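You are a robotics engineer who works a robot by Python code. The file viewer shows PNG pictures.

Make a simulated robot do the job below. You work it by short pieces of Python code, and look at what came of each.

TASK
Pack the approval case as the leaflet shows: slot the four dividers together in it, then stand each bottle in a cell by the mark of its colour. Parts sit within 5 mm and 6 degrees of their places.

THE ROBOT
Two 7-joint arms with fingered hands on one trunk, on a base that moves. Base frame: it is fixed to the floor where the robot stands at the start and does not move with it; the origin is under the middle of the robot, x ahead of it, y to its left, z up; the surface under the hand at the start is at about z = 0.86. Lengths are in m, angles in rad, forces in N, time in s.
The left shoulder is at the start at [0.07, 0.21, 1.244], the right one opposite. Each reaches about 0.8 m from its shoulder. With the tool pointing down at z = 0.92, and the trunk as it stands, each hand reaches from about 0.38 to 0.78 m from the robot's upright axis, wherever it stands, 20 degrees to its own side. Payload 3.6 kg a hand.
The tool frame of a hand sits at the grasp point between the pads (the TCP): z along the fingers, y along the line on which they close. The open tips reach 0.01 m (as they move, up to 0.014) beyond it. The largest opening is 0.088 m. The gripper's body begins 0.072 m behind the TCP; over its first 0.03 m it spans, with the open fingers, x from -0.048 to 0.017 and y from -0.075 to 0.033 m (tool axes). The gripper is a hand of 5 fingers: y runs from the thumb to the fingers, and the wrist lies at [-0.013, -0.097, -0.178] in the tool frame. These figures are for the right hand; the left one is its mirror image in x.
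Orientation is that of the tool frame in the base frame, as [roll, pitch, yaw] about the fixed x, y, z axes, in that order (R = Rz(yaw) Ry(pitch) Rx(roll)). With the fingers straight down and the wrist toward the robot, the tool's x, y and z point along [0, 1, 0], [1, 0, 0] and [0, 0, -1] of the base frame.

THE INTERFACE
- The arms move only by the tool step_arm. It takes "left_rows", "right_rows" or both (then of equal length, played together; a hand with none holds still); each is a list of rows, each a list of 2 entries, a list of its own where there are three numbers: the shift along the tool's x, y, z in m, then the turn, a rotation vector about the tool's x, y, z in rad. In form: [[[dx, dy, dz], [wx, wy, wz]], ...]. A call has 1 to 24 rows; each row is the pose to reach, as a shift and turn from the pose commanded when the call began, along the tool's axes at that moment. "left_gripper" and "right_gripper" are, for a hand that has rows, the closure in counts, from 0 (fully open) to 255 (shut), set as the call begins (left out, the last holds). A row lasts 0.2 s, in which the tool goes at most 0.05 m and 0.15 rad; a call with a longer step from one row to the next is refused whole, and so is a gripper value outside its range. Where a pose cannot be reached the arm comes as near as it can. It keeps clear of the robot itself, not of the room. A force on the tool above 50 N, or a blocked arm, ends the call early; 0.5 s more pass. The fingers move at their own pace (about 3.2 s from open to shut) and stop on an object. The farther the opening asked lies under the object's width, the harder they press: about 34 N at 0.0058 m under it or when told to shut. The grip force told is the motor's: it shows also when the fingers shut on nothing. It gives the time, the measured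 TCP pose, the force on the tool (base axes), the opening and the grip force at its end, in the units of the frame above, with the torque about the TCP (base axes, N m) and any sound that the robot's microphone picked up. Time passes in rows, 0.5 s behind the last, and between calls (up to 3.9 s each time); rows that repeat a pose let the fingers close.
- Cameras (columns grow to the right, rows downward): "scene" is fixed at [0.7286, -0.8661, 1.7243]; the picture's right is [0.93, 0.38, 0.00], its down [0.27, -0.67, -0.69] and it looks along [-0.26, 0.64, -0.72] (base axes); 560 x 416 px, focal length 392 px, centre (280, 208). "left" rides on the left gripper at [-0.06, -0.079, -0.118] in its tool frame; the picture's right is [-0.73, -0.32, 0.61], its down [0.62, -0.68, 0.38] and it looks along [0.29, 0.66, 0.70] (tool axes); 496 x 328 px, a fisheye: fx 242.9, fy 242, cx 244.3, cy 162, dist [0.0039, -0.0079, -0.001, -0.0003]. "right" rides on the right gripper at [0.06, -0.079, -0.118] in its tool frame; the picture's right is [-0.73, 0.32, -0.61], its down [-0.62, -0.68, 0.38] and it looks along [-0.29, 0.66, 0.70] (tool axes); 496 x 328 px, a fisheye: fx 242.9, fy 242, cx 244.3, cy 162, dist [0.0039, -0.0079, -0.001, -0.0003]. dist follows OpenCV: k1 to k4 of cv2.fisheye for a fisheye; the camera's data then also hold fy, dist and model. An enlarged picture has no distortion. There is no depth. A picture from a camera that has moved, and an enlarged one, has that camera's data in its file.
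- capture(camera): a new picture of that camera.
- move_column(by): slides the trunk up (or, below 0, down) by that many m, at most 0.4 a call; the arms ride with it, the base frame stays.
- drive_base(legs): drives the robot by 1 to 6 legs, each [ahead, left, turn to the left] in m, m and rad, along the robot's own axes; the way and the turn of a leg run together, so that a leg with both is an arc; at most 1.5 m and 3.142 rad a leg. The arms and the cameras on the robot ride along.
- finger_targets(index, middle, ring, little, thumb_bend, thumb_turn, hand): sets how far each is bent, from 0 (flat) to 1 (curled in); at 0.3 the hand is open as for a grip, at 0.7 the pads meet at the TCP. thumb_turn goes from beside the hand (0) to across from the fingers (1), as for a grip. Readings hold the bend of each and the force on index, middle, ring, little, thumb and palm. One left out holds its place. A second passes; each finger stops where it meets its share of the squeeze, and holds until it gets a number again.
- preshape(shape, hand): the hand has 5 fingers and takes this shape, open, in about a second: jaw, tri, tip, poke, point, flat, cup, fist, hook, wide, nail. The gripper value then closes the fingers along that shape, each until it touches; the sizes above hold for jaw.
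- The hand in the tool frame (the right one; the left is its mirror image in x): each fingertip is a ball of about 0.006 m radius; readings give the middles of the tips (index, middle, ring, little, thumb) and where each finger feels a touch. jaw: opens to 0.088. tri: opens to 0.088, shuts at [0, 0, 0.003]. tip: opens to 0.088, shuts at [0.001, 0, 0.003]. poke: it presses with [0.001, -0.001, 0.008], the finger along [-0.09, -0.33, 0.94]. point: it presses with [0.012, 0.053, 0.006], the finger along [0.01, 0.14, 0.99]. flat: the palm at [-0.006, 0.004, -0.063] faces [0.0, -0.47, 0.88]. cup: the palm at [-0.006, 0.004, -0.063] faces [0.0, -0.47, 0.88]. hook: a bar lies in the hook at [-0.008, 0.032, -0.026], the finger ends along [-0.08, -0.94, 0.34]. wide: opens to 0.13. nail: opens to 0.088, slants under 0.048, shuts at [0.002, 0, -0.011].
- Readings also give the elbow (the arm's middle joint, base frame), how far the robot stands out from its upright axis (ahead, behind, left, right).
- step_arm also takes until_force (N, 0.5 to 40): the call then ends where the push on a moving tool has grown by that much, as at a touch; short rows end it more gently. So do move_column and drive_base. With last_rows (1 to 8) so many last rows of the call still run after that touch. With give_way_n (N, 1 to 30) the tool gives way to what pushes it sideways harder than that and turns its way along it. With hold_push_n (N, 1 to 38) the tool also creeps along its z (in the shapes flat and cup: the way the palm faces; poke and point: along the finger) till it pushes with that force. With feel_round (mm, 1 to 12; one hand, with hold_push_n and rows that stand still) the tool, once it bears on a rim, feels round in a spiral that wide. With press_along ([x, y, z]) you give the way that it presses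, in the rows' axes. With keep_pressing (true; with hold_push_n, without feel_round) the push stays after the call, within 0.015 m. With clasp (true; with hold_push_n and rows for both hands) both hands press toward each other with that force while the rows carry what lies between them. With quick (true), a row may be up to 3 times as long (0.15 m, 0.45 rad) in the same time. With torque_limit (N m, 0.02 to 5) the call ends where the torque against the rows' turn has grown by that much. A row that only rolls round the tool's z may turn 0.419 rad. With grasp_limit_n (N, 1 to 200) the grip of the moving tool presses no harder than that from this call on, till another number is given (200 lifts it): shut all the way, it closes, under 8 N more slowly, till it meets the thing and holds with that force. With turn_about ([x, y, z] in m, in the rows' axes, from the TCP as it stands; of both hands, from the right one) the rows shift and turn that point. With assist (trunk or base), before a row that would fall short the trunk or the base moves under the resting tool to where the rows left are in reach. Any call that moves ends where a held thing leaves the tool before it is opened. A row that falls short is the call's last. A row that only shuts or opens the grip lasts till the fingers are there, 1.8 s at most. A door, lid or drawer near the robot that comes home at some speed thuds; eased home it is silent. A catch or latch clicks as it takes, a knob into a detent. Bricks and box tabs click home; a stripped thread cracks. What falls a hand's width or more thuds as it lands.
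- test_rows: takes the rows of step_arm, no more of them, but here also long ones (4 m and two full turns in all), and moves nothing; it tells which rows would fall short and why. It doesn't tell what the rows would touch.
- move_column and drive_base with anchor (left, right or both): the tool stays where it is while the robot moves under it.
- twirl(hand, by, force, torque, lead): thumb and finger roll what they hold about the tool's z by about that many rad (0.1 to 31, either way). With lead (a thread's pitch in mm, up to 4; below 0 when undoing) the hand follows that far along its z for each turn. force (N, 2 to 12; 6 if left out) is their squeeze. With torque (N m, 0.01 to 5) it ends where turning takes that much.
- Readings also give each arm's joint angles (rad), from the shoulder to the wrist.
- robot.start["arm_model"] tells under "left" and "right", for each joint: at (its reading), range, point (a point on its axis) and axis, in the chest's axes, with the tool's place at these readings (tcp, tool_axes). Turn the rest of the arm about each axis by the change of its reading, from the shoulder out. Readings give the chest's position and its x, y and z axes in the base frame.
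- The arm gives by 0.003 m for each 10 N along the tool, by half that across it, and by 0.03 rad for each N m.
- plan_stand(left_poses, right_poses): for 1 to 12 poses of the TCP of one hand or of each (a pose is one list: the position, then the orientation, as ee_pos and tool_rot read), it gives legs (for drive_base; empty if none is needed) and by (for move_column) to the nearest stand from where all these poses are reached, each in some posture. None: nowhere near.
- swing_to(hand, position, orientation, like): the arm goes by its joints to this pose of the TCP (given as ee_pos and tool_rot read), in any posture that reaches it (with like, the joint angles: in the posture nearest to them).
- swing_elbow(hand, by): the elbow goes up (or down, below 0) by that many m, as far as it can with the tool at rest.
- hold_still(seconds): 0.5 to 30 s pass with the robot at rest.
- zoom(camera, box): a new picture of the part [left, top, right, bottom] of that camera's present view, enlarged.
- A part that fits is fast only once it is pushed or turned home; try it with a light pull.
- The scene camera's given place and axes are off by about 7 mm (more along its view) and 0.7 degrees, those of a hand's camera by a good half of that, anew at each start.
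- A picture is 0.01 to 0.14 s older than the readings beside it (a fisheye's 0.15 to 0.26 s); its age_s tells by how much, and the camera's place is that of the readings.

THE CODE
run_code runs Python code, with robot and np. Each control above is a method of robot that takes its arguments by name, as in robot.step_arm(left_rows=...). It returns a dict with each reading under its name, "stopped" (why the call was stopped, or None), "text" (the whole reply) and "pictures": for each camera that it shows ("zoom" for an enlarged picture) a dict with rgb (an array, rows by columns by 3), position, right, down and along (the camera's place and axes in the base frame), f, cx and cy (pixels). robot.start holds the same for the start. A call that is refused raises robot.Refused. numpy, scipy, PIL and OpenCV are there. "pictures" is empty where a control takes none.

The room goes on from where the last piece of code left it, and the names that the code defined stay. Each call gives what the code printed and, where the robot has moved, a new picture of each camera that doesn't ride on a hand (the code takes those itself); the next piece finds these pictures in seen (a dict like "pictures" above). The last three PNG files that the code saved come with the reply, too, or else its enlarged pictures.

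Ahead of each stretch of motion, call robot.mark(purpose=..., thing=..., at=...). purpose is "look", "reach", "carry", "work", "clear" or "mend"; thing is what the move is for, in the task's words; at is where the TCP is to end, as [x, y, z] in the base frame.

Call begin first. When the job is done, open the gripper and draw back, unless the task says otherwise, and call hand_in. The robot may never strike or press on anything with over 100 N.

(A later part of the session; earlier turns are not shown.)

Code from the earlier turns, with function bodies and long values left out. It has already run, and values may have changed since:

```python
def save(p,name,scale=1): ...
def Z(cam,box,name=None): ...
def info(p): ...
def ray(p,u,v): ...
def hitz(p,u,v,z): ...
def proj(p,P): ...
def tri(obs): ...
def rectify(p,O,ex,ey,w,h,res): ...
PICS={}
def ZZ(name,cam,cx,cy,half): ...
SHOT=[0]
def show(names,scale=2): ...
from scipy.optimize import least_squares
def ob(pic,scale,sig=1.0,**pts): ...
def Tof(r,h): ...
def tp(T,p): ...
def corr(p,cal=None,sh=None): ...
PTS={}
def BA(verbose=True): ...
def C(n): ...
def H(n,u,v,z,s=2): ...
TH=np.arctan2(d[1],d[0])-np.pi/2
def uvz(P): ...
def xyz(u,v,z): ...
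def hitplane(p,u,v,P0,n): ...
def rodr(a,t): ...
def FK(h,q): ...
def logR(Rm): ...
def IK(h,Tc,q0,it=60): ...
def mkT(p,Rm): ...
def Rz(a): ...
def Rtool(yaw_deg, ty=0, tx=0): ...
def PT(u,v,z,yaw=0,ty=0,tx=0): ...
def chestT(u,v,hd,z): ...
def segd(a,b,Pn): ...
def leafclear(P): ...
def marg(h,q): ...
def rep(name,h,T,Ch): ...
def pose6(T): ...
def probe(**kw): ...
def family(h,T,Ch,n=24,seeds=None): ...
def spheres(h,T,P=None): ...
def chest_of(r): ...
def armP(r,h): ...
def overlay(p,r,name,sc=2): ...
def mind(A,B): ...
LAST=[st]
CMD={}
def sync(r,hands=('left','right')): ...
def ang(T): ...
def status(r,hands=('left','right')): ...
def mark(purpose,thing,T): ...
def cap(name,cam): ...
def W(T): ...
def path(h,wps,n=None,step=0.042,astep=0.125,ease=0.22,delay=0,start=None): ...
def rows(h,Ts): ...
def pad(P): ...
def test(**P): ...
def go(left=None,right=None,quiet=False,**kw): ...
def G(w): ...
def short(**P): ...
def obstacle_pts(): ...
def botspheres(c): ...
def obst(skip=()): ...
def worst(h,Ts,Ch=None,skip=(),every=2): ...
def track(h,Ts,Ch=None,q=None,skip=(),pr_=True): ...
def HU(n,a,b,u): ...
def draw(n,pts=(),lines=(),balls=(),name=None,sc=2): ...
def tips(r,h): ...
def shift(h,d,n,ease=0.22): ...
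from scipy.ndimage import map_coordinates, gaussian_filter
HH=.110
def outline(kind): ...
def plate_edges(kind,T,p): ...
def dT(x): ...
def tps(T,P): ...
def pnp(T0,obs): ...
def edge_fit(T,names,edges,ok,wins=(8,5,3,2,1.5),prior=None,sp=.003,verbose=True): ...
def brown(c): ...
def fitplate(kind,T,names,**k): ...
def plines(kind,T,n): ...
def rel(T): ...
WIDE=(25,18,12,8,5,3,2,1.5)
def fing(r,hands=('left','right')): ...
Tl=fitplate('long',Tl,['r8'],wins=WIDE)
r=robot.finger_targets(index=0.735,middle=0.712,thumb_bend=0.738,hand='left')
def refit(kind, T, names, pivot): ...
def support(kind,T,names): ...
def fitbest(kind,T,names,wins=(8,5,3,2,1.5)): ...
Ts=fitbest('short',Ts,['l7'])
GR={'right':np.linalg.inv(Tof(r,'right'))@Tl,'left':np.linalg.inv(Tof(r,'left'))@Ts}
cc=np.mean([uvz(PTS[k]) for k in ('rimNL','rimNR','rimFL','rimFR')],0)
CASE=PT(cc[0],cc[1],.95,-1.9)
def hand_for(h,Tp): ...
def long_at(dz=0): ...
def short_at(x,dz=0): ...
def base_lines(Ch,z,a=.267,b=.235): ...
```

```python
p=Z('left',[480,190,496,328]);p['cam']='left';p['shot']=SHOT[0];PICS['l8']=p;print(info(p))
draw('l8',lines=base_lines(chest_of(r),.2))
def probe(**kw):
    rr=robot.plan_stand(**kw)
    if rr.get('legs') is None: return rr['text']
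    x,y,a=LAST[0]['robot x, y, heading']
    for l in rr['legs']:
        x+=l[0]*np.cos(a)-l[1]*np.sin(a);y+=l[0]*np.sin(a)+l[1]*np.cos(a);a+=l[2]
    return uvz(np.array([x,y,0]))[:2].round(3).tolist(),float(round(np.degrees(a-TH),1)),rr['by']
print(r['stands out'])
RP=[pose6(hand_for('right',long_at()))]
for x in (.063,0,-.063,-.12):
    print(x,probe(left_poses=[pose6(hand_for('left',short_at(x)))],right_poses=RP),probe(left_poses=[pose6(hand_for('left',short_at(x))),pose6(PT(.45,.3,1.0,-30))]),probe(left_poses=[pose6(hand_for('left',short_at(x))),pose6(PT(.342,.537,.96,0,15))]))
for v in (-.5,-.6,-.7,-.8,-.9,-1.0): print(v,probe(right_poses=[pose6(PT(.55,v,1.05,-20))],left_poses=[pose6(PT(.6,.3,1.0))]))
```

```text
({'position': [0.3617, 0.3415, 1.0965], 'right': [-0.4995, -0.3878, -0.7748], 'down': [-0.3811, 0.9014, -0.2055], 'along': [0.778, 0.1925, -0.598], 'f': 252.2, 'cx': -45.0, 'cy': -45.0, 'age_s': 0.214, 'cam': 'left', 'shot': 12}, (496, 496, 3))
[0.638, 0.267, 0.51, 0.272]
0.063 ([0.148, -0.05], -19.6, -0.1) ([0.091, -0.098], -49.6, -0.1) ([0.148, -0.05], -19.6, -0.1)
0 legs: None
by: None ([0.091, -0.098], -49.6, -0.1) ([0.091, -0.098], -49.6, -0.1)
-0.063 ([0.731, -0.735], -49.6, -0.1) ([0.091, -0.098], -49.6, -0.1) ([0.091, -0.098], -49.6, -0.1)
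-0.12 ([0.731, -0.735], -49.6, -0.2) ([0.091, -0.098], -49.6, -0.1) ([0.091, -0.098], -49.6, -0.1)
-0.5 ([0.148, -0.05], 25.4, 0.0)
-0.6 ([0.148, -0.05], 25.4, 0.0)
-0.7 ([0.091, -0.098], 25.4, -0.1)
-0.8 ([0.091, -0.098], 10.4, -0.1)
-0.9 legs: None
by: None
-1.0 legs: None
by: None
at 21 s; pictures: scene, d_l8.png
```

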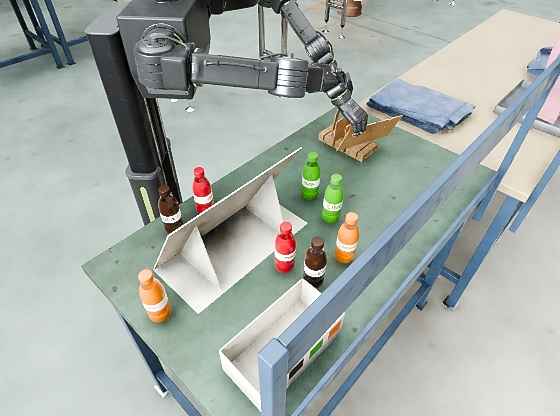

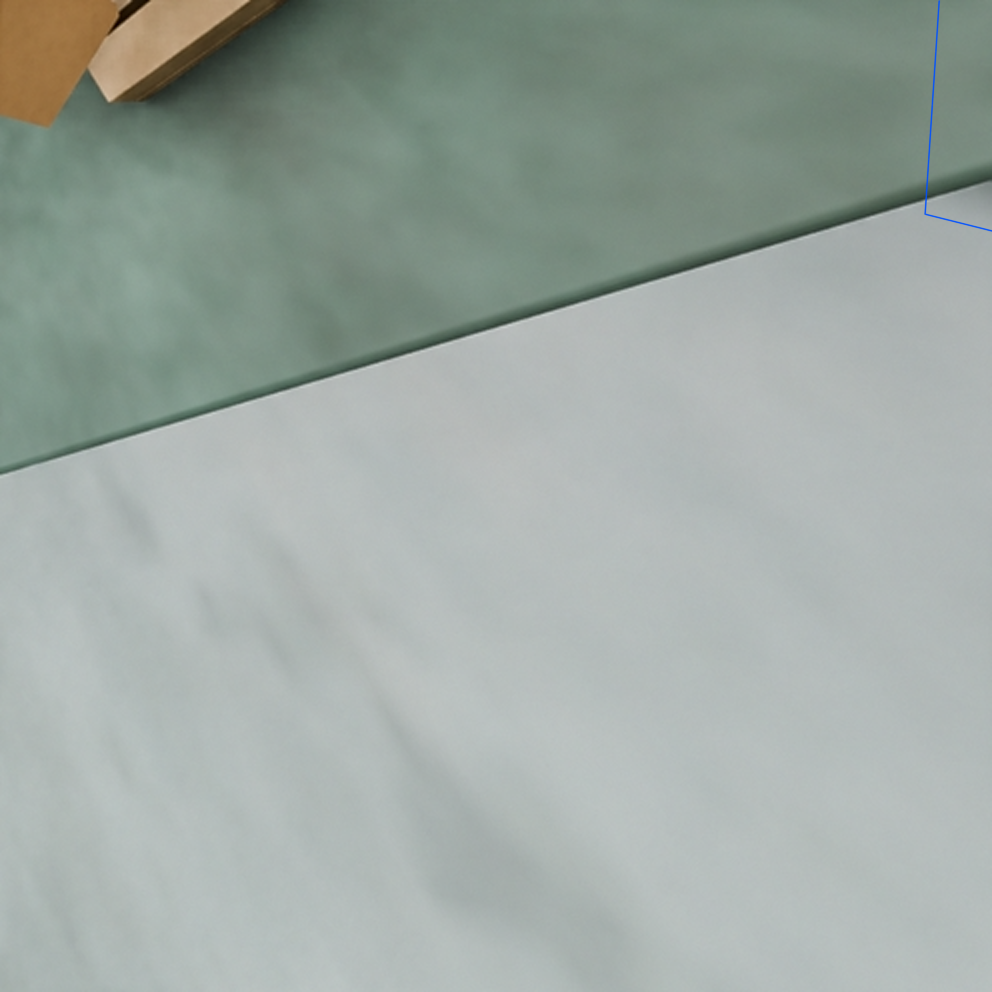

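```python
def base_T(r): x,y,a=r['robot x, y, heading'];return mkT([x,y,0],Rz(a))
def leg_to(r,u,v,hd):
    D=np.linalg.inv(base_T(r))@chestT(u,v,hd,0);th=np.arctan2(D[1,0],D[0,0])
    Vm=np.eye(2) if abs(th)<1e-6 else np.array([[np.sin(th),-(1-np.cos(th))],[1-np.cos(th),np.sin(th)]])/th
    a=np.linalg.solve(Vm,D[:2,3]);return [float(a[0]),float(a[1]),float(th)]
def leg_T(leg,t):
    th=leg[2]*t;Vm=np.eye(2) if abs(th)<1e-6 else np.array([[np.sin(th),-(1-np.cos(th))],[1-np.cos(th),np.sin(th)]])/th
    return mkT(np.r_[Vm@np.array(leg[:2])*t,0],Rz(th))
def plate_sph(kind,T):
    L_=.1245 if kind=='long' else .0615
    P=np.array([(x,0,z) for x in np.linspace(-L_,L_,int(L_/.006)) for z in np.linspace(0,HH,10)]);return np.c_[tps(T,P),np.full(len(P),.002)]
SS=(0.16,-0.08,-16);leg=leg_to(r,*SS);print(leg)
M=chestT(*SS,0)@np.linalg.inv(base_T(r));Mi=np.linalg.inv(M)
wR=W(hand_for('right',long_at()));wR[:3]=(.72,-.30,1.18)
wL=W(hand_for('left',short_at(.063)));wL[:4]=(.73,.03,1.18,-100)
aR=W(Mi@PT(*wR));aL=W(Mi@PT(*wL));print(aR,aL)
sync(r)
w0=W(CMD['right']);w1=W(CMD['left'])
pr=path('right',[w0+[.004,0,.06,0,0,0],w0+[.008,-.004,.115,3,0,-1],aR]);pl=path('left',[w1+[-.004,0,.06,0,0,0],w1+[-.008,0,.115,-3,0,0],aL],n=len(pr))
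print(short(left=pl,right=pr))
RACKP=np.r_[plate_sph('short',PT(.388,.512,.978,0,0,-2.2)),plate_sph('short',PT(.346,.512,.978,0,0,2))]
for a,b in zip(pl,pr):
    SL=plate_sph('short',a@GR['left']);SR=plate_sph('long',b@GR['right'])
    print('%.3f %.3f | %.3f'%(mind(SL,RACKP),mind(SR,RACKP),mind(np.r_[SL,spheres('left',a)],np.r_[SR,spheres('right',b)])),end='; ')
o1,qR=track('right',pr,pr_=False);o2,qL=track('left',pl,pr_=False);print();print(o1.min(0),qR,o2.min(0),qL)
Chh=chest_of(r);O=obst()
for t in np.linspace(0,1,9):
    Mt=base_T(r)@leg_T(leg,t)@np.linalg.inv(base_T(r));msg=[]
    for h,T,q,kind in (('left',pl[-1],qL,'short'),('right',pr[-1],qR,'long')):
        msg+=[mind(spheres(h,Mt@T,tps(Mt@Chh,FK(h,q)[2])),O),mind(plate_sph(kind,Mt@T@GR[h]),O)]
    print(round(t,2),np.round(msg,3))
```

```text
[0.1484226124842546, -0.13429888630143266, -0.9843881426951682]
[  0.4866   0.3606   1.18    75.1895  15.0544 -21.6132] [  0.2173   0.5516   1.18   -43.5987   7.6962  -8.2472]
(17, ['every row is in reach'])
0.015 0.023 | 0.061; 0.018 0.025 | 0.065; 0.021 0.028 | 0.071; 0.026 0.036 | 0.081; 0.033 0.065 | 0.091; 0.045 0.077 | 0.098; 0.068 0.080 | 0.114; 0.088 0.081 | 0.132; 0.104 0.083 | 0.121; 0.120 0.086 | 0.107; 0.134 0.091 | 0.094; 0.143 0.096 | 0.084; 0.146 0.098 | 0.079; 0.149 0.101 | 0.080; 0.151 0.102 | 0.083; 0.153 0.103 | 0.087; 0.153 0.103 | 0.088; 
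[0.1452 0.1187 0.     0.0658] [ 1.9478  0.6914 -2.1499  1.7626  1.053  -0.2198  1.1363] [0.3124 0.3516 0.     0.3224] [ 1.7691  1.1709 -1.7649  1.6191  2.3219 -1.0913 -1.2545]
0.0 [0.408 0.358 0.143 0.154]
0.12 [0.345 0.285 0.131 0.104]
0.25 [0.289 0.215 0.136 0.083]
0.38 [0.246 0.15  0.147 0.056]
0.5 [0.223 0.102 0.116 0.05 ]
0.62 [0.19  0.079 0.093 0.049]
0.75 [0.159 0.053 0.082 0.05 ]
0.88 [0.111 0.057 0.083 0.067]
1.0 [0.065 0.07  0.096 0.088]
at 21 s; pictures: scene
```

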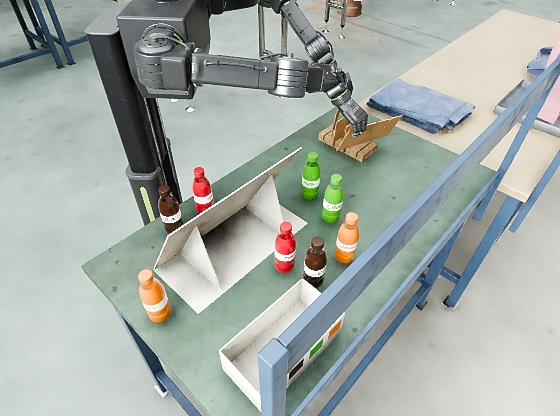

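```python
mark('carry','long divider and first cross divider to the case',hand_for('right',long_at()))
r=go(left=pl,right=pr);fing(r);sync(r)
def inhand(h,kind,name,wins=(8,5,3,2,1.5)):
    T=Tof(LAST[0],h)@GR[h];p=corr(cap(name+'w',h));O_=outline(kind)
    c=proj(p,tps(T,np.c_[O_[:,0],0*O_[:,0],O_[:,1]]));lo,hi=c.min(0),c.max(0)
    ZZ(name,h,*((lo+hi)/2),min(160,max(hi-lo)/2+4))
    T=fitbest(kind,T,[name],wins);g=np.linalg.inv(Tof(LAST[0],h))@T
    print(h,'in hand',rel(g),'change',rel(np.linalg.inv(GR[h])@g));GR[h]=g;return T
Tl=inhand('right','long','ra');Ts=inhand('left','short','la',WIDE)
draw('ra',lines=plines('long',Tl,'ra'));draw('la',lines=plines('short',Ts,'la'))
def drive_check(r,leg,held={}):
    Chh=chest_of(r);O=obst()
    for t in np.linspace(0,1,9):
        Mt=base_T(r)@leg_T(leg,t)@np.linalg.inv(base_T(r));msg=[]
        for h in ('left','right'):
            msg+=[mind(spheres(h,Mt@Tof(r,h),tps(Mt,armP(r,h))),O)]
            if h in held: S=held[h].copy();S[:,:3]=tps(Mt,S[:,:3]);msg+=[mind(S,O)]
        print(round(t,2),uvz((Mt@base_T(r))[:3,3])[:2],np.round(msg,3))
leg=leg_to(r,*SS);drive_check(r,leg,dict(left=plate_sph('short',Ts),right=plate_sph('long',Tl)))
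```

```text
err left [ 1.7 -0.5  0.7] mm [ 0.09 -0.13  0.01] deg
  err right [-0.  -0.2 -1.5] mm [-0.18  0.3  -0.39] deg
["left joints allow a turn about the tool's z of: [0.524, -3.316]", "right joints allow a turn about the tool's z of: [2.443, -1.571]"]
t 25.3 stopped None base [-0.0066  0.0159] 40.4 chest z 1.3213 []
  left [0.2189 0.551  1.1807] [-43.58   7.85  -8.28] F [ 0.   0.2 -0.1] M [-0.03  0.01  0.02] w 0.0002 g 9.4 ff [4.5, 4.7, 0.0, 0.0, 9.1, 0.0]
     q [1.773, 1.173, -1.766, 1.621, 2.325, -1.089, -1.258] elbow [-0.154  0.518  1.344] leaf clr 0.552
  right [0.4866 0.3604 1.1785] [ 74.73  15.3  -21.35] F [ 0.4  0.1 -0.6] M [ 0.01 -0.01 -0.02] w 0.0 g 15.3 ff [9.5, 5.6, 0.3, 0.1, 15.2, 0.1]
     q [1.977, 0.672, -2.183, 1.765, 1.018, -0.211, 1.203] elbow [ 0.479 -0.077  1.409] leaf clr 0.147
left bend [0.63, 0.72, 0.67, 0.67, 0.69, 1.0] ff [4.5, 4.7, 0.0, 0.0, 9.1, 0.0] 
  tips [[-0.0058, 0.0111, 0.0047], [0.0087, 0.0026, 0.0016], [0.0245, 0.0066, 0.0023], [0.037, 0.0109, -0.0103], [-0.003, -0.0029, 0.0008]] 
  touch [[-0.0084, 0.0069, 0.0041], [0.0071, 0.0005, -0.0002], None, None, [-0.0012, 0.0011, 0.0009]]
right bend [0.66, 0.7, 0.71, 0.67, 0.73, 1.0] ff [9.5, 5.6, 0.3, 0.1, 15.2, 0.1] 
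  tips [[0.0028, 0.0087, 0.0039], [-0.0103, 0.0038, 0.0042], [-0.0229, 0.002, 0.001], [-0.0361, 0.0096, -0.0102], [0.0016, -0.0021, 0.0006]] 
  touch [[0.0035, 0.0056, 0.0027], [-0.009, 0.0003, 0.0026], None, None, [0.0002, 0.0019, 0.0022]]
support 0.93 edges [(382, 0.05)] sd mm/deg [0.03 0.04 0.03] [0.02 0.02 0.02]
right in hand [ 71.08  30.06  14.87 -22.45  14.8   22.09] change [-0.86  2.65 -0.59 -0.49  1.24  0.37]
support 0.92 edges [(198, 0.1)] sd mm/deg [0.04 0.04 0.03] [0.02 0.02 0.04]
left in hand [-22.33  18.92 -16.32  -1.89 -27.56   9.63] change [-0.94  3.37  0.03  1.4  -5.07 -0.21]
0.0 [-0.0066  0.0159] [0.407 0.348 0.144 0.153]
0.12 [0.0183 0.0136] [0.344 0.276 0.13  0.102]
0.25 [0.0427 0.0083] [0.289 0.206 0.135 0.083]
0.38 [ 0.0663 -0.    ] [0.246 0.143 0.146 0.055]
0.5 [ 0.0887 -0.0111] [0.223 0.098 0.116 0.049]
0.62 [ 0.1096 -0.0249] [0.19  0.071 0.093 0.049]
0.75 [ 0.1286 -0.0412] [0.158 0.055 0.082 0.05 ]
0.88 [ 0.1455 -0.0596] [0.11  0.055 0.083 0.069]
1.0 [ 0.16 -0.08] [0.065 0.065 0.096 0.091]
at 25 s; pictures: scene, d_ra.png, d_la.png
```

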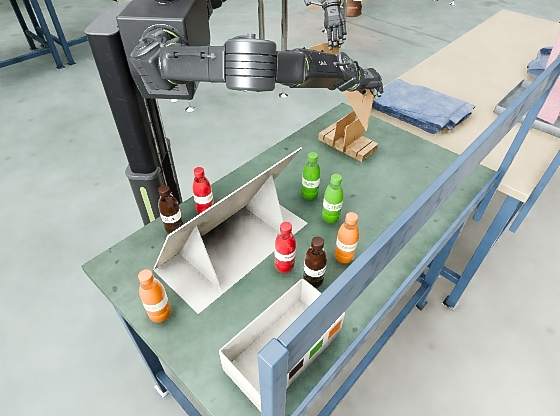

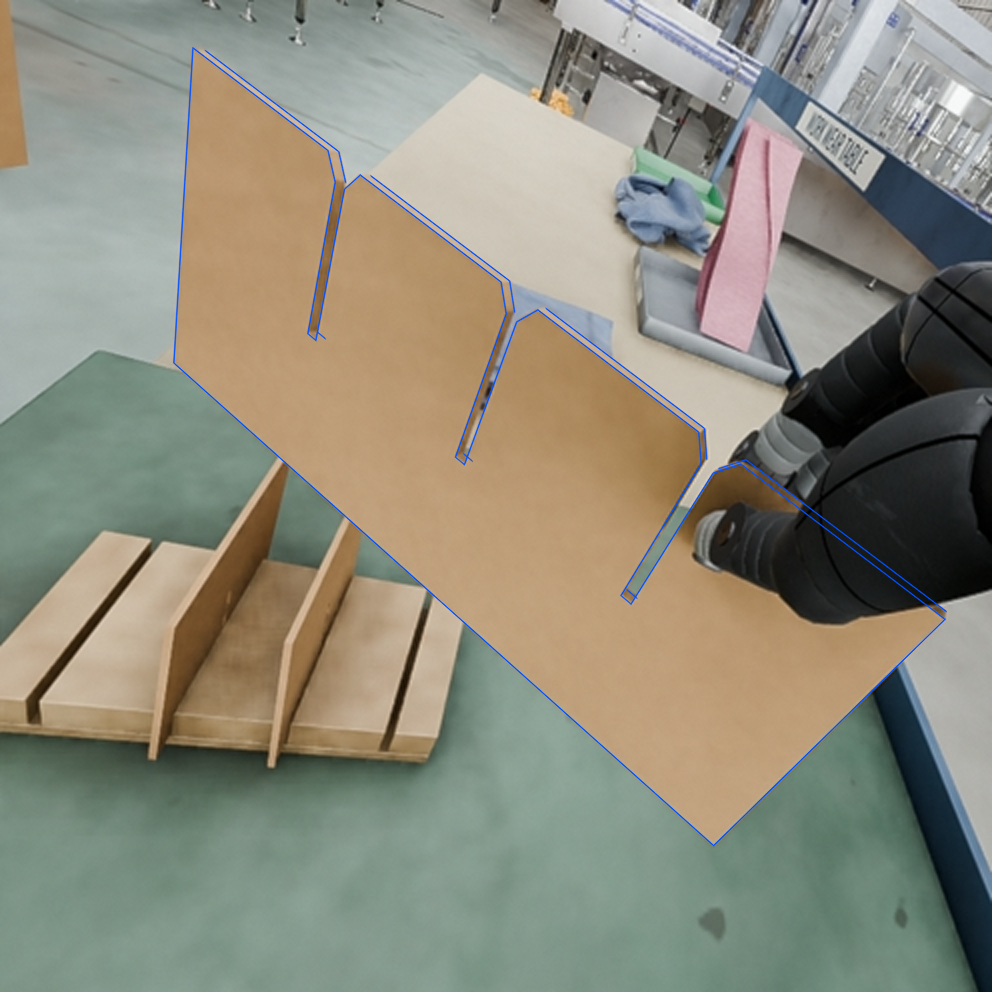

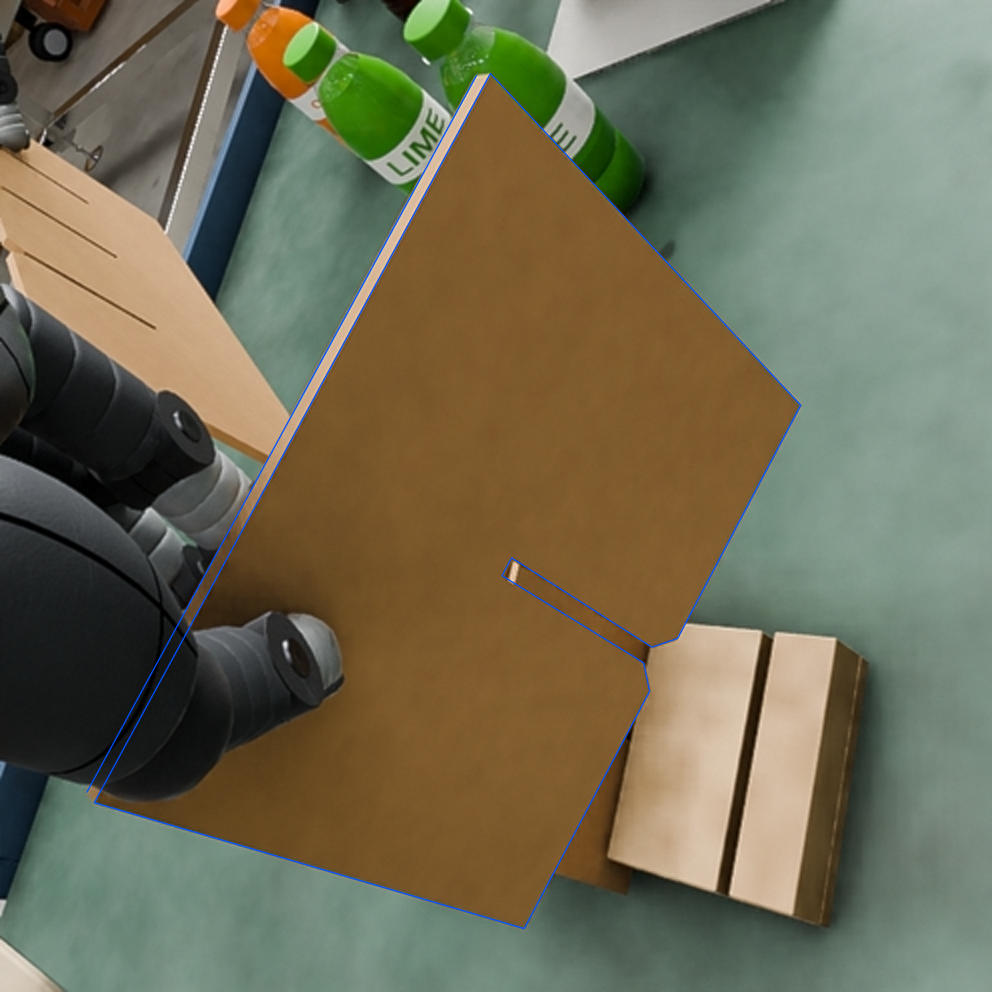

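```python
r=robot.drive_base(legs=[leg]);status(r);sync(r);fing(r)
print([l for l in r['text'].split('\n') if not l.startswith(('left_','right_'))])
Tl=inhand('right','long','ra');Ts=inhand('left','short','la',WIDE)
ZZ('sa','scene',290,320,95)
show(['raw','law','sa'])
```

```text
t 28.0 stopped None base [ 0.1612 -0.0771] -15.2 chest z 1.3205 []
  left [0.7264 0.0448 1.1797] [-98.59   7.68  -8.11] F [-0.6  0.2 -0.3] M [ 0.02  0.01 -0.05] w 0.0002 g 9.5 ff [4.5, 4.7, 0.1, 0.0, 9.1, 0.0]
     q [1.775, 1.176, -1.766, 1.627, 2.323, -1.089, -1.255] elbow [0.489 0.336 1.345] leaf clr 0.193
  right [ 0.7264 -0.2841  1.1794] [ 19.96  15.41 -21.41] F [ 0.7 -0.4 -0.8] M [0.   0.02 0.02] w 0.0 g 15.3 ff [9.4, 5.6, 0.2, 0.0, 15.2, 0.0]
     q [1.979, 0.672, -2.185, 1.766, 1.021, -0.211, 1.203] elbow [ 0.363 -0.528  1.404] leaf clr 0.163
left bend [0.63, 0.72, 0.67, 0.67, 0.69, 1.0] ff [4.5, 4.7, 0.1, 0.0, 9.1, 0.0] 
  tips [[-0.0058, 0.0111, 0.0047], [0.0087, 0.0026, 0.0016], [0.0245, 0.0066, 0.0023], [0.037, 0.0109, -0.0103], [-0.003, -0.0029, 0.0008]] 
  touch [[-0.0086, 0.0066, 0.0039], [0.0069, 0.0002, 0.0005], None, None, [-0.0007, 0.001, 0.0011]]
right bend [0.66, 0.7, 0.71, 0.67, 0.73, 1.0] ff [9.4, 5.6, 0.2, 0.0, 15.2, 0.0] 
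  tips [[0.0028, 0.0087, 0.0039], [-0.0103, 0.0038, 0.0042], [-0.0229, 0.002, 0.001], [-0.0361, 0.0096, -0.0102], [0.0016, -0.0021, 0.0006]] 
  touch [[0.0036, 0.0062, 0.0031], [-0.0085, 0.0002, 0.0033], None, None, [-0.0002, 0.0025, 0.002]]
['time: 28.0', 'trunk travel left (down, up): [-0.857, 0.083]', 'robot x, y, heading: [0.1221, -0.1304, -0.637]', 'stands out: [0.642, 0.267, 0.546, 0.462]', 'chest position: [0.124, -0.1358, 1.3205]', 'chest axes: [[0.8076, -0.5897, -0.0042], [0.5897, 0.8076, 0.0013], [0.0026, -0.0036, 1.0]]']
support 0.94 edges [(375, 0.12)] sd mm/deg [0.03 0.04 0.03] [0.02 0.02 0.02]
right in hand [ 73.31  29.5   15.94 -22.51  14.98  22.02] change [ 2.24 -1.04  0.58  0.02  0.19 -0.08]
support 0.93 edges [(204, 0.1)] sd mm/deg [0.04 0.04 0.03] [0.02 0.03 0.04]
left in hand [-22.1   19.05 -17.09  -1.88 -27.56   9.56] change [ 0.12  0.07 -0.79  0.    0.   -0.07]
at 28 s; pictures: scene, v0_raw.png, v1_law.png, v2_sa.png
```

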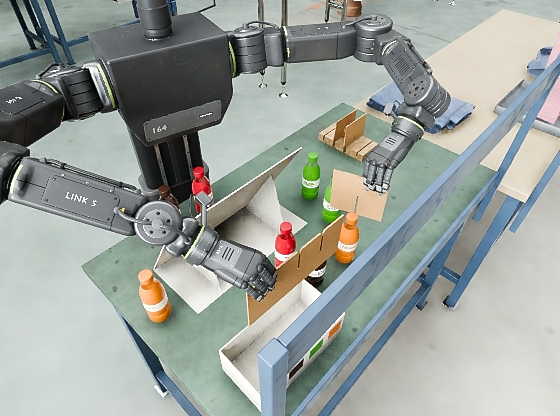

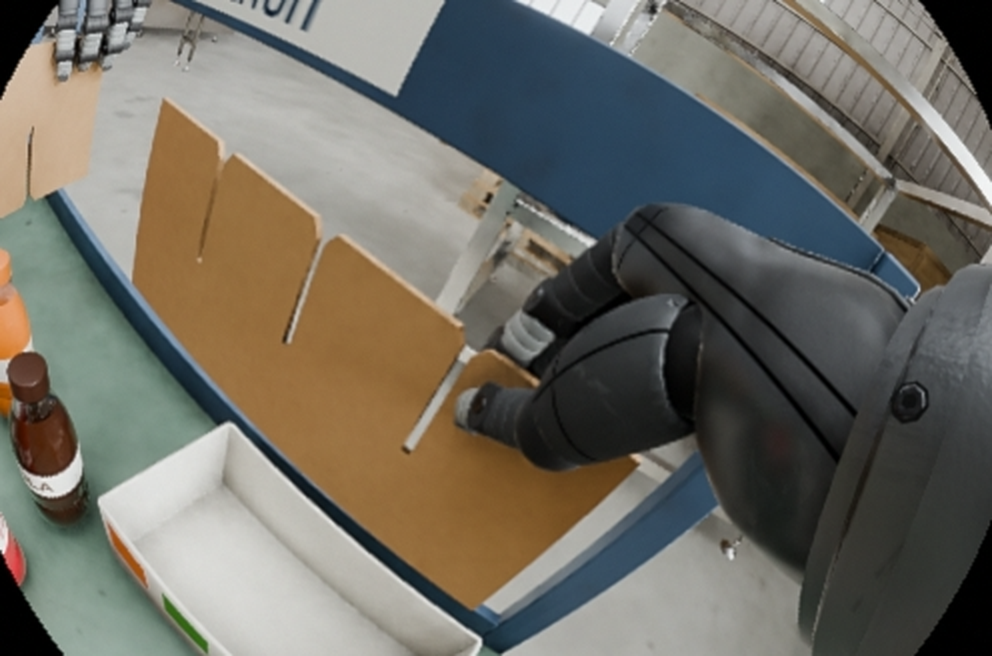

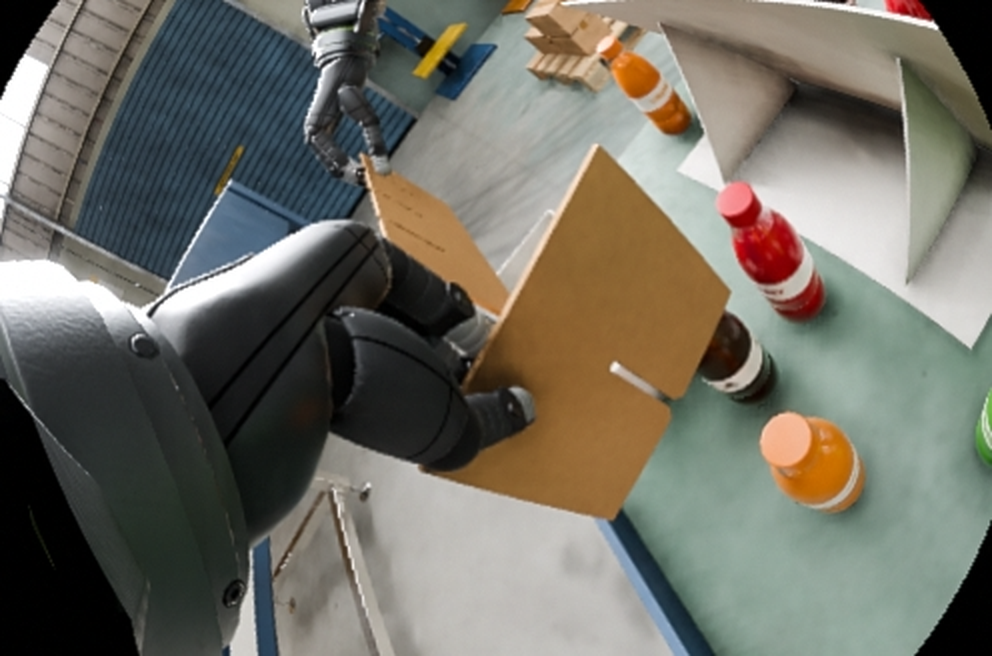

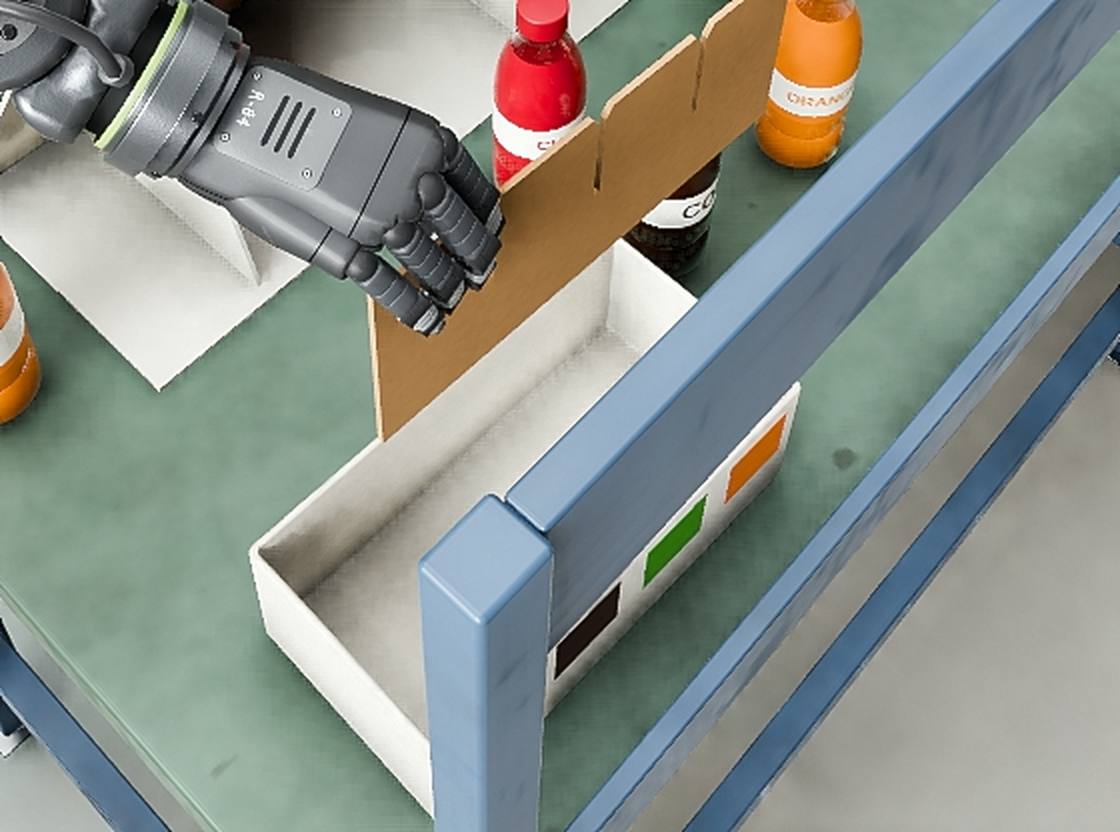

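```python
GR['right'][:3,3]=(GR['right'][:3,3]+np.array([71.08,30.06,14.87])/1000)/2
Tg=hand_for('right',long_at(.102));print(W(Tg))
pr=path('right',[W(Tg)+[0,.006,.05,0,0,0],W(Tg)],n=7)
pr_all=pr+[hand_for('right',long_at(z)) for z in (.07,.035,0)]
print(short(right=pr_all));o,_=track('right',pr_all)
if o[:,:2].min()>.03:
    mark('carry','long divider into the case',hand_for('right',long_at()))
    r=go(right=pr+[pr[-1]])
    Tl=inhand('right','long','ra');print(W(Tl))
    ZZ('rb','right',75,190,72);ZZ('rc','right',190,265,62);ZZ('sa','scene',290,330,80)
    show(['raw','rb','rc'])
```

```text
[  0.729   -0.3201   1.0593  20.3367  15.3878 -22.0668]
(10, ['every row is in reach'])
0 [  0.73  -0.29   1.17  20.02  15.41 -21.51] hand 0.088 arm 0.159 e 0.000 m 0.37 [ 0.37 -0.53  1.4 ] [ 2.   0.7 -2.2  1.7  1.  -0.2  1.2]
1 [  0.73  -0.3    1.15  20.16  15.4  -21.76] hand 0.090 arm 0.148 e 0.000 m 0.38 [ 0.37 -0.53  1.39] [ 1.9  0.7 -2.2  1.7  1.  -0.2  1.2]
2 [  0.73  -0.31   1.13  20.28  15.39 -21.97] hand 0.092 arm 0.137 e 0.000 m 0.41 [ 0.36 -0.54  1.37] [ 1.8  0.7 -2.2  1.7  0.9 -0.1  1.2]
3 [  0.73  -0.31   1.11  20.34  15.39 -22.07] hand 0.088 arm 0.126 e 0.000 m 0.45 [ 0.36 -0.54  1.35] [ 1.8  0.7 -2.1  1.7  0.9 -0.1  1.2]
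4 [  0.73  -0.32   1.09  20.34  15.39 -22.07] hand 0.086 arm 0.116 e 0.000 m 0.50 [ 0.36 -0.54  1.33] [ 1.7  0.7 -2.1  1.6  0.8 -0.1  1.2]
5 [  0.73  -0.32   1.07  20.34  15.39 -22.07] hand 0.085 arm 0.107 e 0.000 m 0.55 [ 0.37 -0.54  1.31] [ 1.6  0.7 -2.   1.6  0.8 -0.1  1.1]
6 [  0.73  -0.32   1.06  20.34  15.39 -22.07] hand 0.086 arm 0.103 e 0.000 m 0.56 [ 0.37 -0.54  1.3 ] [ 1.6  0.7 -2.   1.6  0.8 -0.1  1.1]
7 [  0.73  -0.32   1.03  20.34  15.39 -22.07] hand 0.085 arm 0.091 e 0.000 m 0.64 [ 0.37 -0.54  1.28] [ 1.4  0.7 -1.9  1.5  0.7 -0.1  1.1]
8 [  0.73  -0.32   0.99  20.34  15.39 -22.07] hand 0.085 arm 0.085 e 0.000 m 0.71 [ 0.37 -0.53  1.25] [ 1.3  0.7 -1.9  1.5  0.6 -0.1  1.1]
9 [  0.73  -0.32   0.96  20.34  15.39 -22.07] hand 0.086 arm 0.072 e 0.000 m 0.76 [ 0.37 -0.52  1.22] [ 1.2  0.7 -1.8  1.4  0.6 -0.   1.1]
  err right [-2.1  2.7  1.1] mm [-0.19  0.43 -0.13] deg
["right joints allow a turn about the tool's z of: [2.793, -1.571]"]
t 29.9 stopped None base [ 0.161 -0.077] -15.2 chest z 1.3212 []
  right [ 0.7269 -0.3174  1.0604] [ 20.07  15.36 -21.58] F [-0.1  0.1  0. ] M [-0.04 -0.01 -0.01] w 0.0 g 14.9 ff [9.4, 5.5, 0.2, 0.0, 15.2, 0.0]
     q [1.552, 0.749, -1.986, 1.616, 0.759, -0.138, 1.138] elbow [ 0.36  -0.546  1.304] leaf clr 0.100
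support 0.94 edges [(379, 0.15)] sd mm/deg [0.03 0.04 0.03] [0.03 0.02 0.02]
right in hand [ 71.77  29.81  15.3  -22.5   15.11  21.92] change [-0.41  0.16  0.    0.05  0.12 -0.1 ]
[ 0.7341 -0.2402  1.0763 -2.1512 -0.1553  0.3224]
at 30 s; pictures: scene, v0_raw.png, v1_rb.png, v2_rc.png
```

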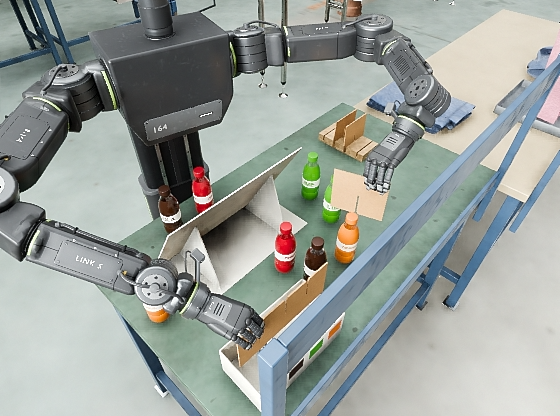

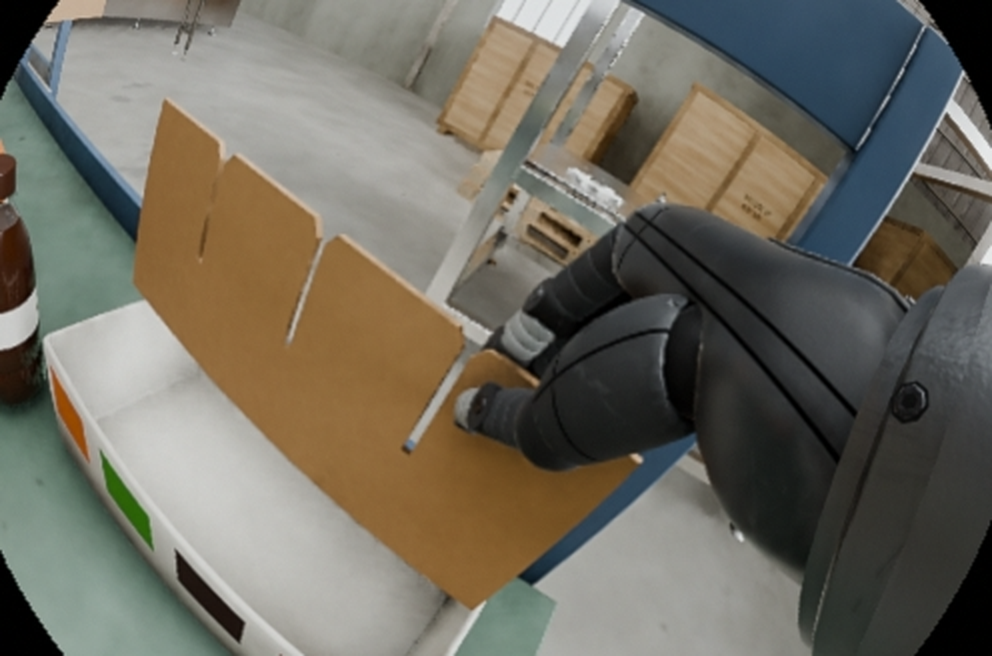

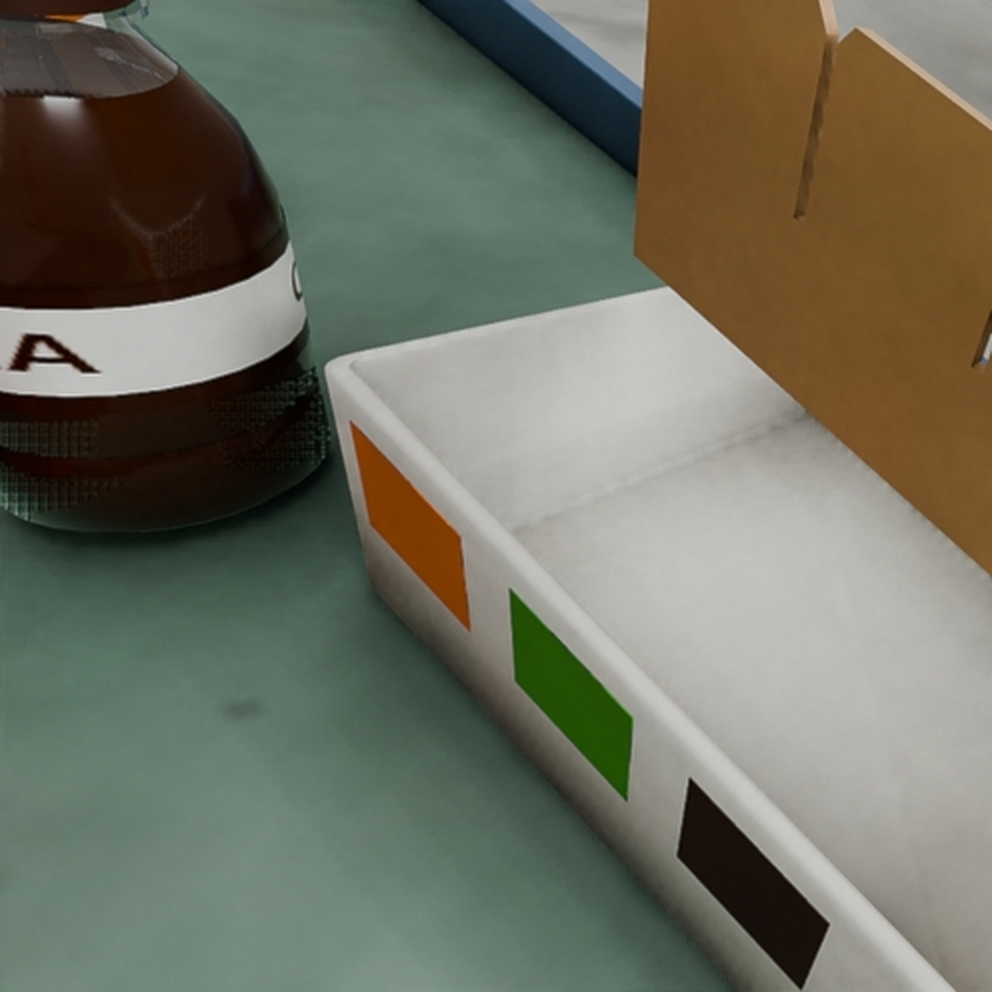

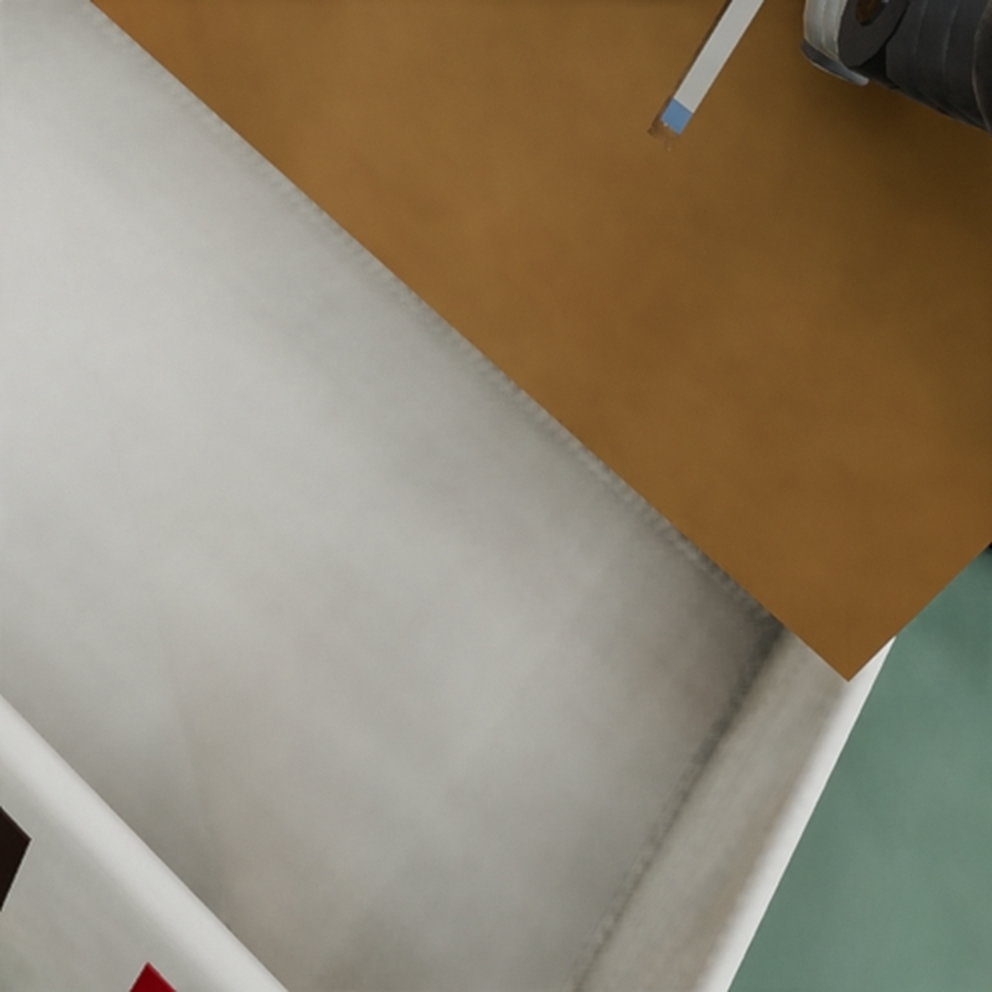

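```python
CD=np.array([.1275,.0645,.0221,.010,.050,.0667]) # rim centre half sizes, mark half width, mark top, mark bottom, mark plane
RR=.0015
def case_edges(T,p,D=None):
    a,b,mw,m0,m1,my=CD if D is None else D;c=tp(np.linalg.inv(T),p['position']);E=[]
    for P0,P1,out in (((-a+.006,b),(a-.006,b),(0,1)),((-a+.006,-b),(a-.006,-b),(0,-1)),((a,-b+.006),(a,b-.006),(1,0)),((-a,-b+.006),(-a,b-.006),(-1,0))):
        P0=np.r_[P0,RR];P1=np.r_[P1,RR];out=np.r_[out,0]
        if (c-P0)@out<0:
            n_=np.cross(P1-P0,c-P0);n_/=np.linalg.norm(n_);n_*=np.sign(n_@out);E.append((P0+RR*n_,P1+RR*n_))
    for s in (-1,1):
        if s*c[1]>.075:
            for x in (-.0945,-.0315,.0315,.0945):
                Q=[(x-mw,s*my,m0),(x+mw,s*my,m0),(x+mw,s*my,m1),(x-mw,s*my,m1)]
                E+=[(Q[i],Q[(i+1)%4]) for i in range(4)]
    return np.array(E,float)
def white(c): return (c.max(1)-c.min(1)<.12*c.max(1))&(c.max(1)>90)
okcase=lambda a,b:(white(a)|white(b))&(np.linalg.norm(a-b,axis=1)>40)
def flat(Tn): return Tn[2,:2]/.002
def fitcase(T,names,**k): return edge_fit(T,names,case_edges,okcase,prior=flat,**k)
def gather(n,T,E,win=3,k=14):
    p=C(n);im=gaussian_filter(np.asarray(p['rgb']).astype(float),(.6,.6,0));t=(np.arange(k)+.5)/k
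    X=(E[:,None,0]*(1-t[None,:,None])+E[:,None,1]*t[None,:,None]).reshape(-1,3);Dd=np.repeat(E[:,1]-E[:,0],k,0)
    c=proj(p,tps(T,X));d=proj(p,tps(T,X+1e-3*Dd))-c;d/=np.linalg.norm(d,axis=1)[:,None];nr=np.c_[-d[:,1],d[:,0]]
    s=np.arange(-win-1.5,win+1.51,.1);Q=c[:,None]+s[None,:,None]*nr[:,None]-.5
    Vv=np.stack([map_coordinates(im[...,j],[Q[...,1],Q[...,0]],order=3,prefilter=False) for j in range(3)],-1)
    g=np.linalg.norm(Vv[:,20:-10]-Vv[:,10:-20],axis=2);j=g.argmax(1);ii=np.arange(len(j))
    m=(c>win+3).all(1)&(c[:,0]<im.shape[1]-win-3)&(c[:,1]<im.shape[0]-win-3)&okcase(Vv[ii,j],Vv[ii,j+30])&(j>0)&(j<g.shape[1]-1)
    return p,m,c+s[15:-15][j][:,None]*nr,nr,t
groups=[['r3'],['c2'],['c1'],['l1'],['rb','rc']]
TT=[fitcase(CASE,g,wins=(10,6,4,3)) for g in groups]
for it in range(2):
    Gt=[[gather(n,T,case_edges(T,C(n))) for n in g] for g,T in zip(groups,TT)]
    def f(x):
        out=[(x[:6]-CD)/.003]
        for i,(gs,T) in enumerate(zip(Gt,TT)):
            Tn=T@dT(x[6+6*i:12+6*i]);out+=[flat(Tn),(Tn[:3,3]-CASE[:3,3])/.001]
            for p,m,c,nr,t in gs:
                E=case_edges(T,p,x[:6]);X=(E[:,None,0]*(1-t[None,:,None])+E[:,None,1]*t[None,:,None]).reshape(-1,3)
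                out.append((((proj(p,tps(Tn,X))-c)*nr).sum(1))[m]/.4)
        return np.concatenate(out)
    s=least_squares(f,np.r_[CD,np.zeros(6*len(TT))],loss='cauchy',x_scale=.01);CD=s.x[:6].copy();TT=[T@dT(s.x[6+6*i:12+6*i]) for i,T in enumerate(TT)]
    print(CD*1000)
for g,T in zip(groups,TT): print(g,W(T))
Tc=fitcase(TT[-1],['rb','rc']);print(W(Tc),'divider in case',rel(np.linalg.inv(Tc)@Tl),[ (tp(np.linalg.inv(Tc)@Tl,(x,0,HH))*1000).round(1) for x in (-.1245,.1245)])
def clines(T,n): return [tps(T,e) for e in case_edges(T,C(n))]
draw('rb',lines=clines(Tc,'rb')+plines('long',Tl,'rb'));draw('rc',lines=clines(Tc,'rc')+plines('long',Tl,'rc'));draw('sa',lines=clines(Tc,'sa')+plines('long',Tl,'sa'))
```

```text
edges [(199, 0.1)] sd mm/deg [0.04 0.07 0.09] [0.04 0.05 0.03]
edges [(239, 0.11)] sd mm/deg [0.04 0.1  0.09] [0.03 0.04 0.04]
edges [(216, 0.07)] sd mm/deg [0.15 0.09 0.26] [0.07 0.06 0.03]
edges [(33, 0.04)] sd mm/deg [20.   15.05 13.17] [0.11 0.11 0.2 ]
edges [(98, 0.08), (22, 0.1)] sd mm/deg [0.03 0.02 0.07] [0.04 0.04 0.02]
[128.2902  65.3488  21.9839   9.5605  49.5094  66.6497]
[128.2977  65.3911  21.9815   9.5683  49.5036  66.6118]
['r3'] [ 0.7358 -0.2426  0.9501 -1.9912 -0.0358 -0.0856]
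['c2'] [ 0.7356 -0.2427  0.95   -1.9922 -0.101  -0.2579]
['c1'] [ 0.7364 -0.2425  0.9503 -1.934   0.0405  0.0276]
['l1'] [ 0.736  -0.2425  0.9501 -2.0019  0.     -0.0022]
['rb', 'rc'] [ 0.7365 -0.2425  0.9485 -1.9535 -0.1297  0.0161]
edges [(97, 0.06), (24, 0.1)] sd mm/deg [0.04 0.03 0.07] [0.04 0.04 0.02]
[ 0.7365 -0.2425  0.9485 -1.962  -0.138   0.0203] divider in case [   1.93   -2.45 -127.76   -0.02    0.19    0.3 ] [array([-122.6,   -3.4,  -17.8]), array([126.4,  -2.6, -17.7])]
at 30 s; pictures: d_rb.png, d_rc.png, d_sa.png
```

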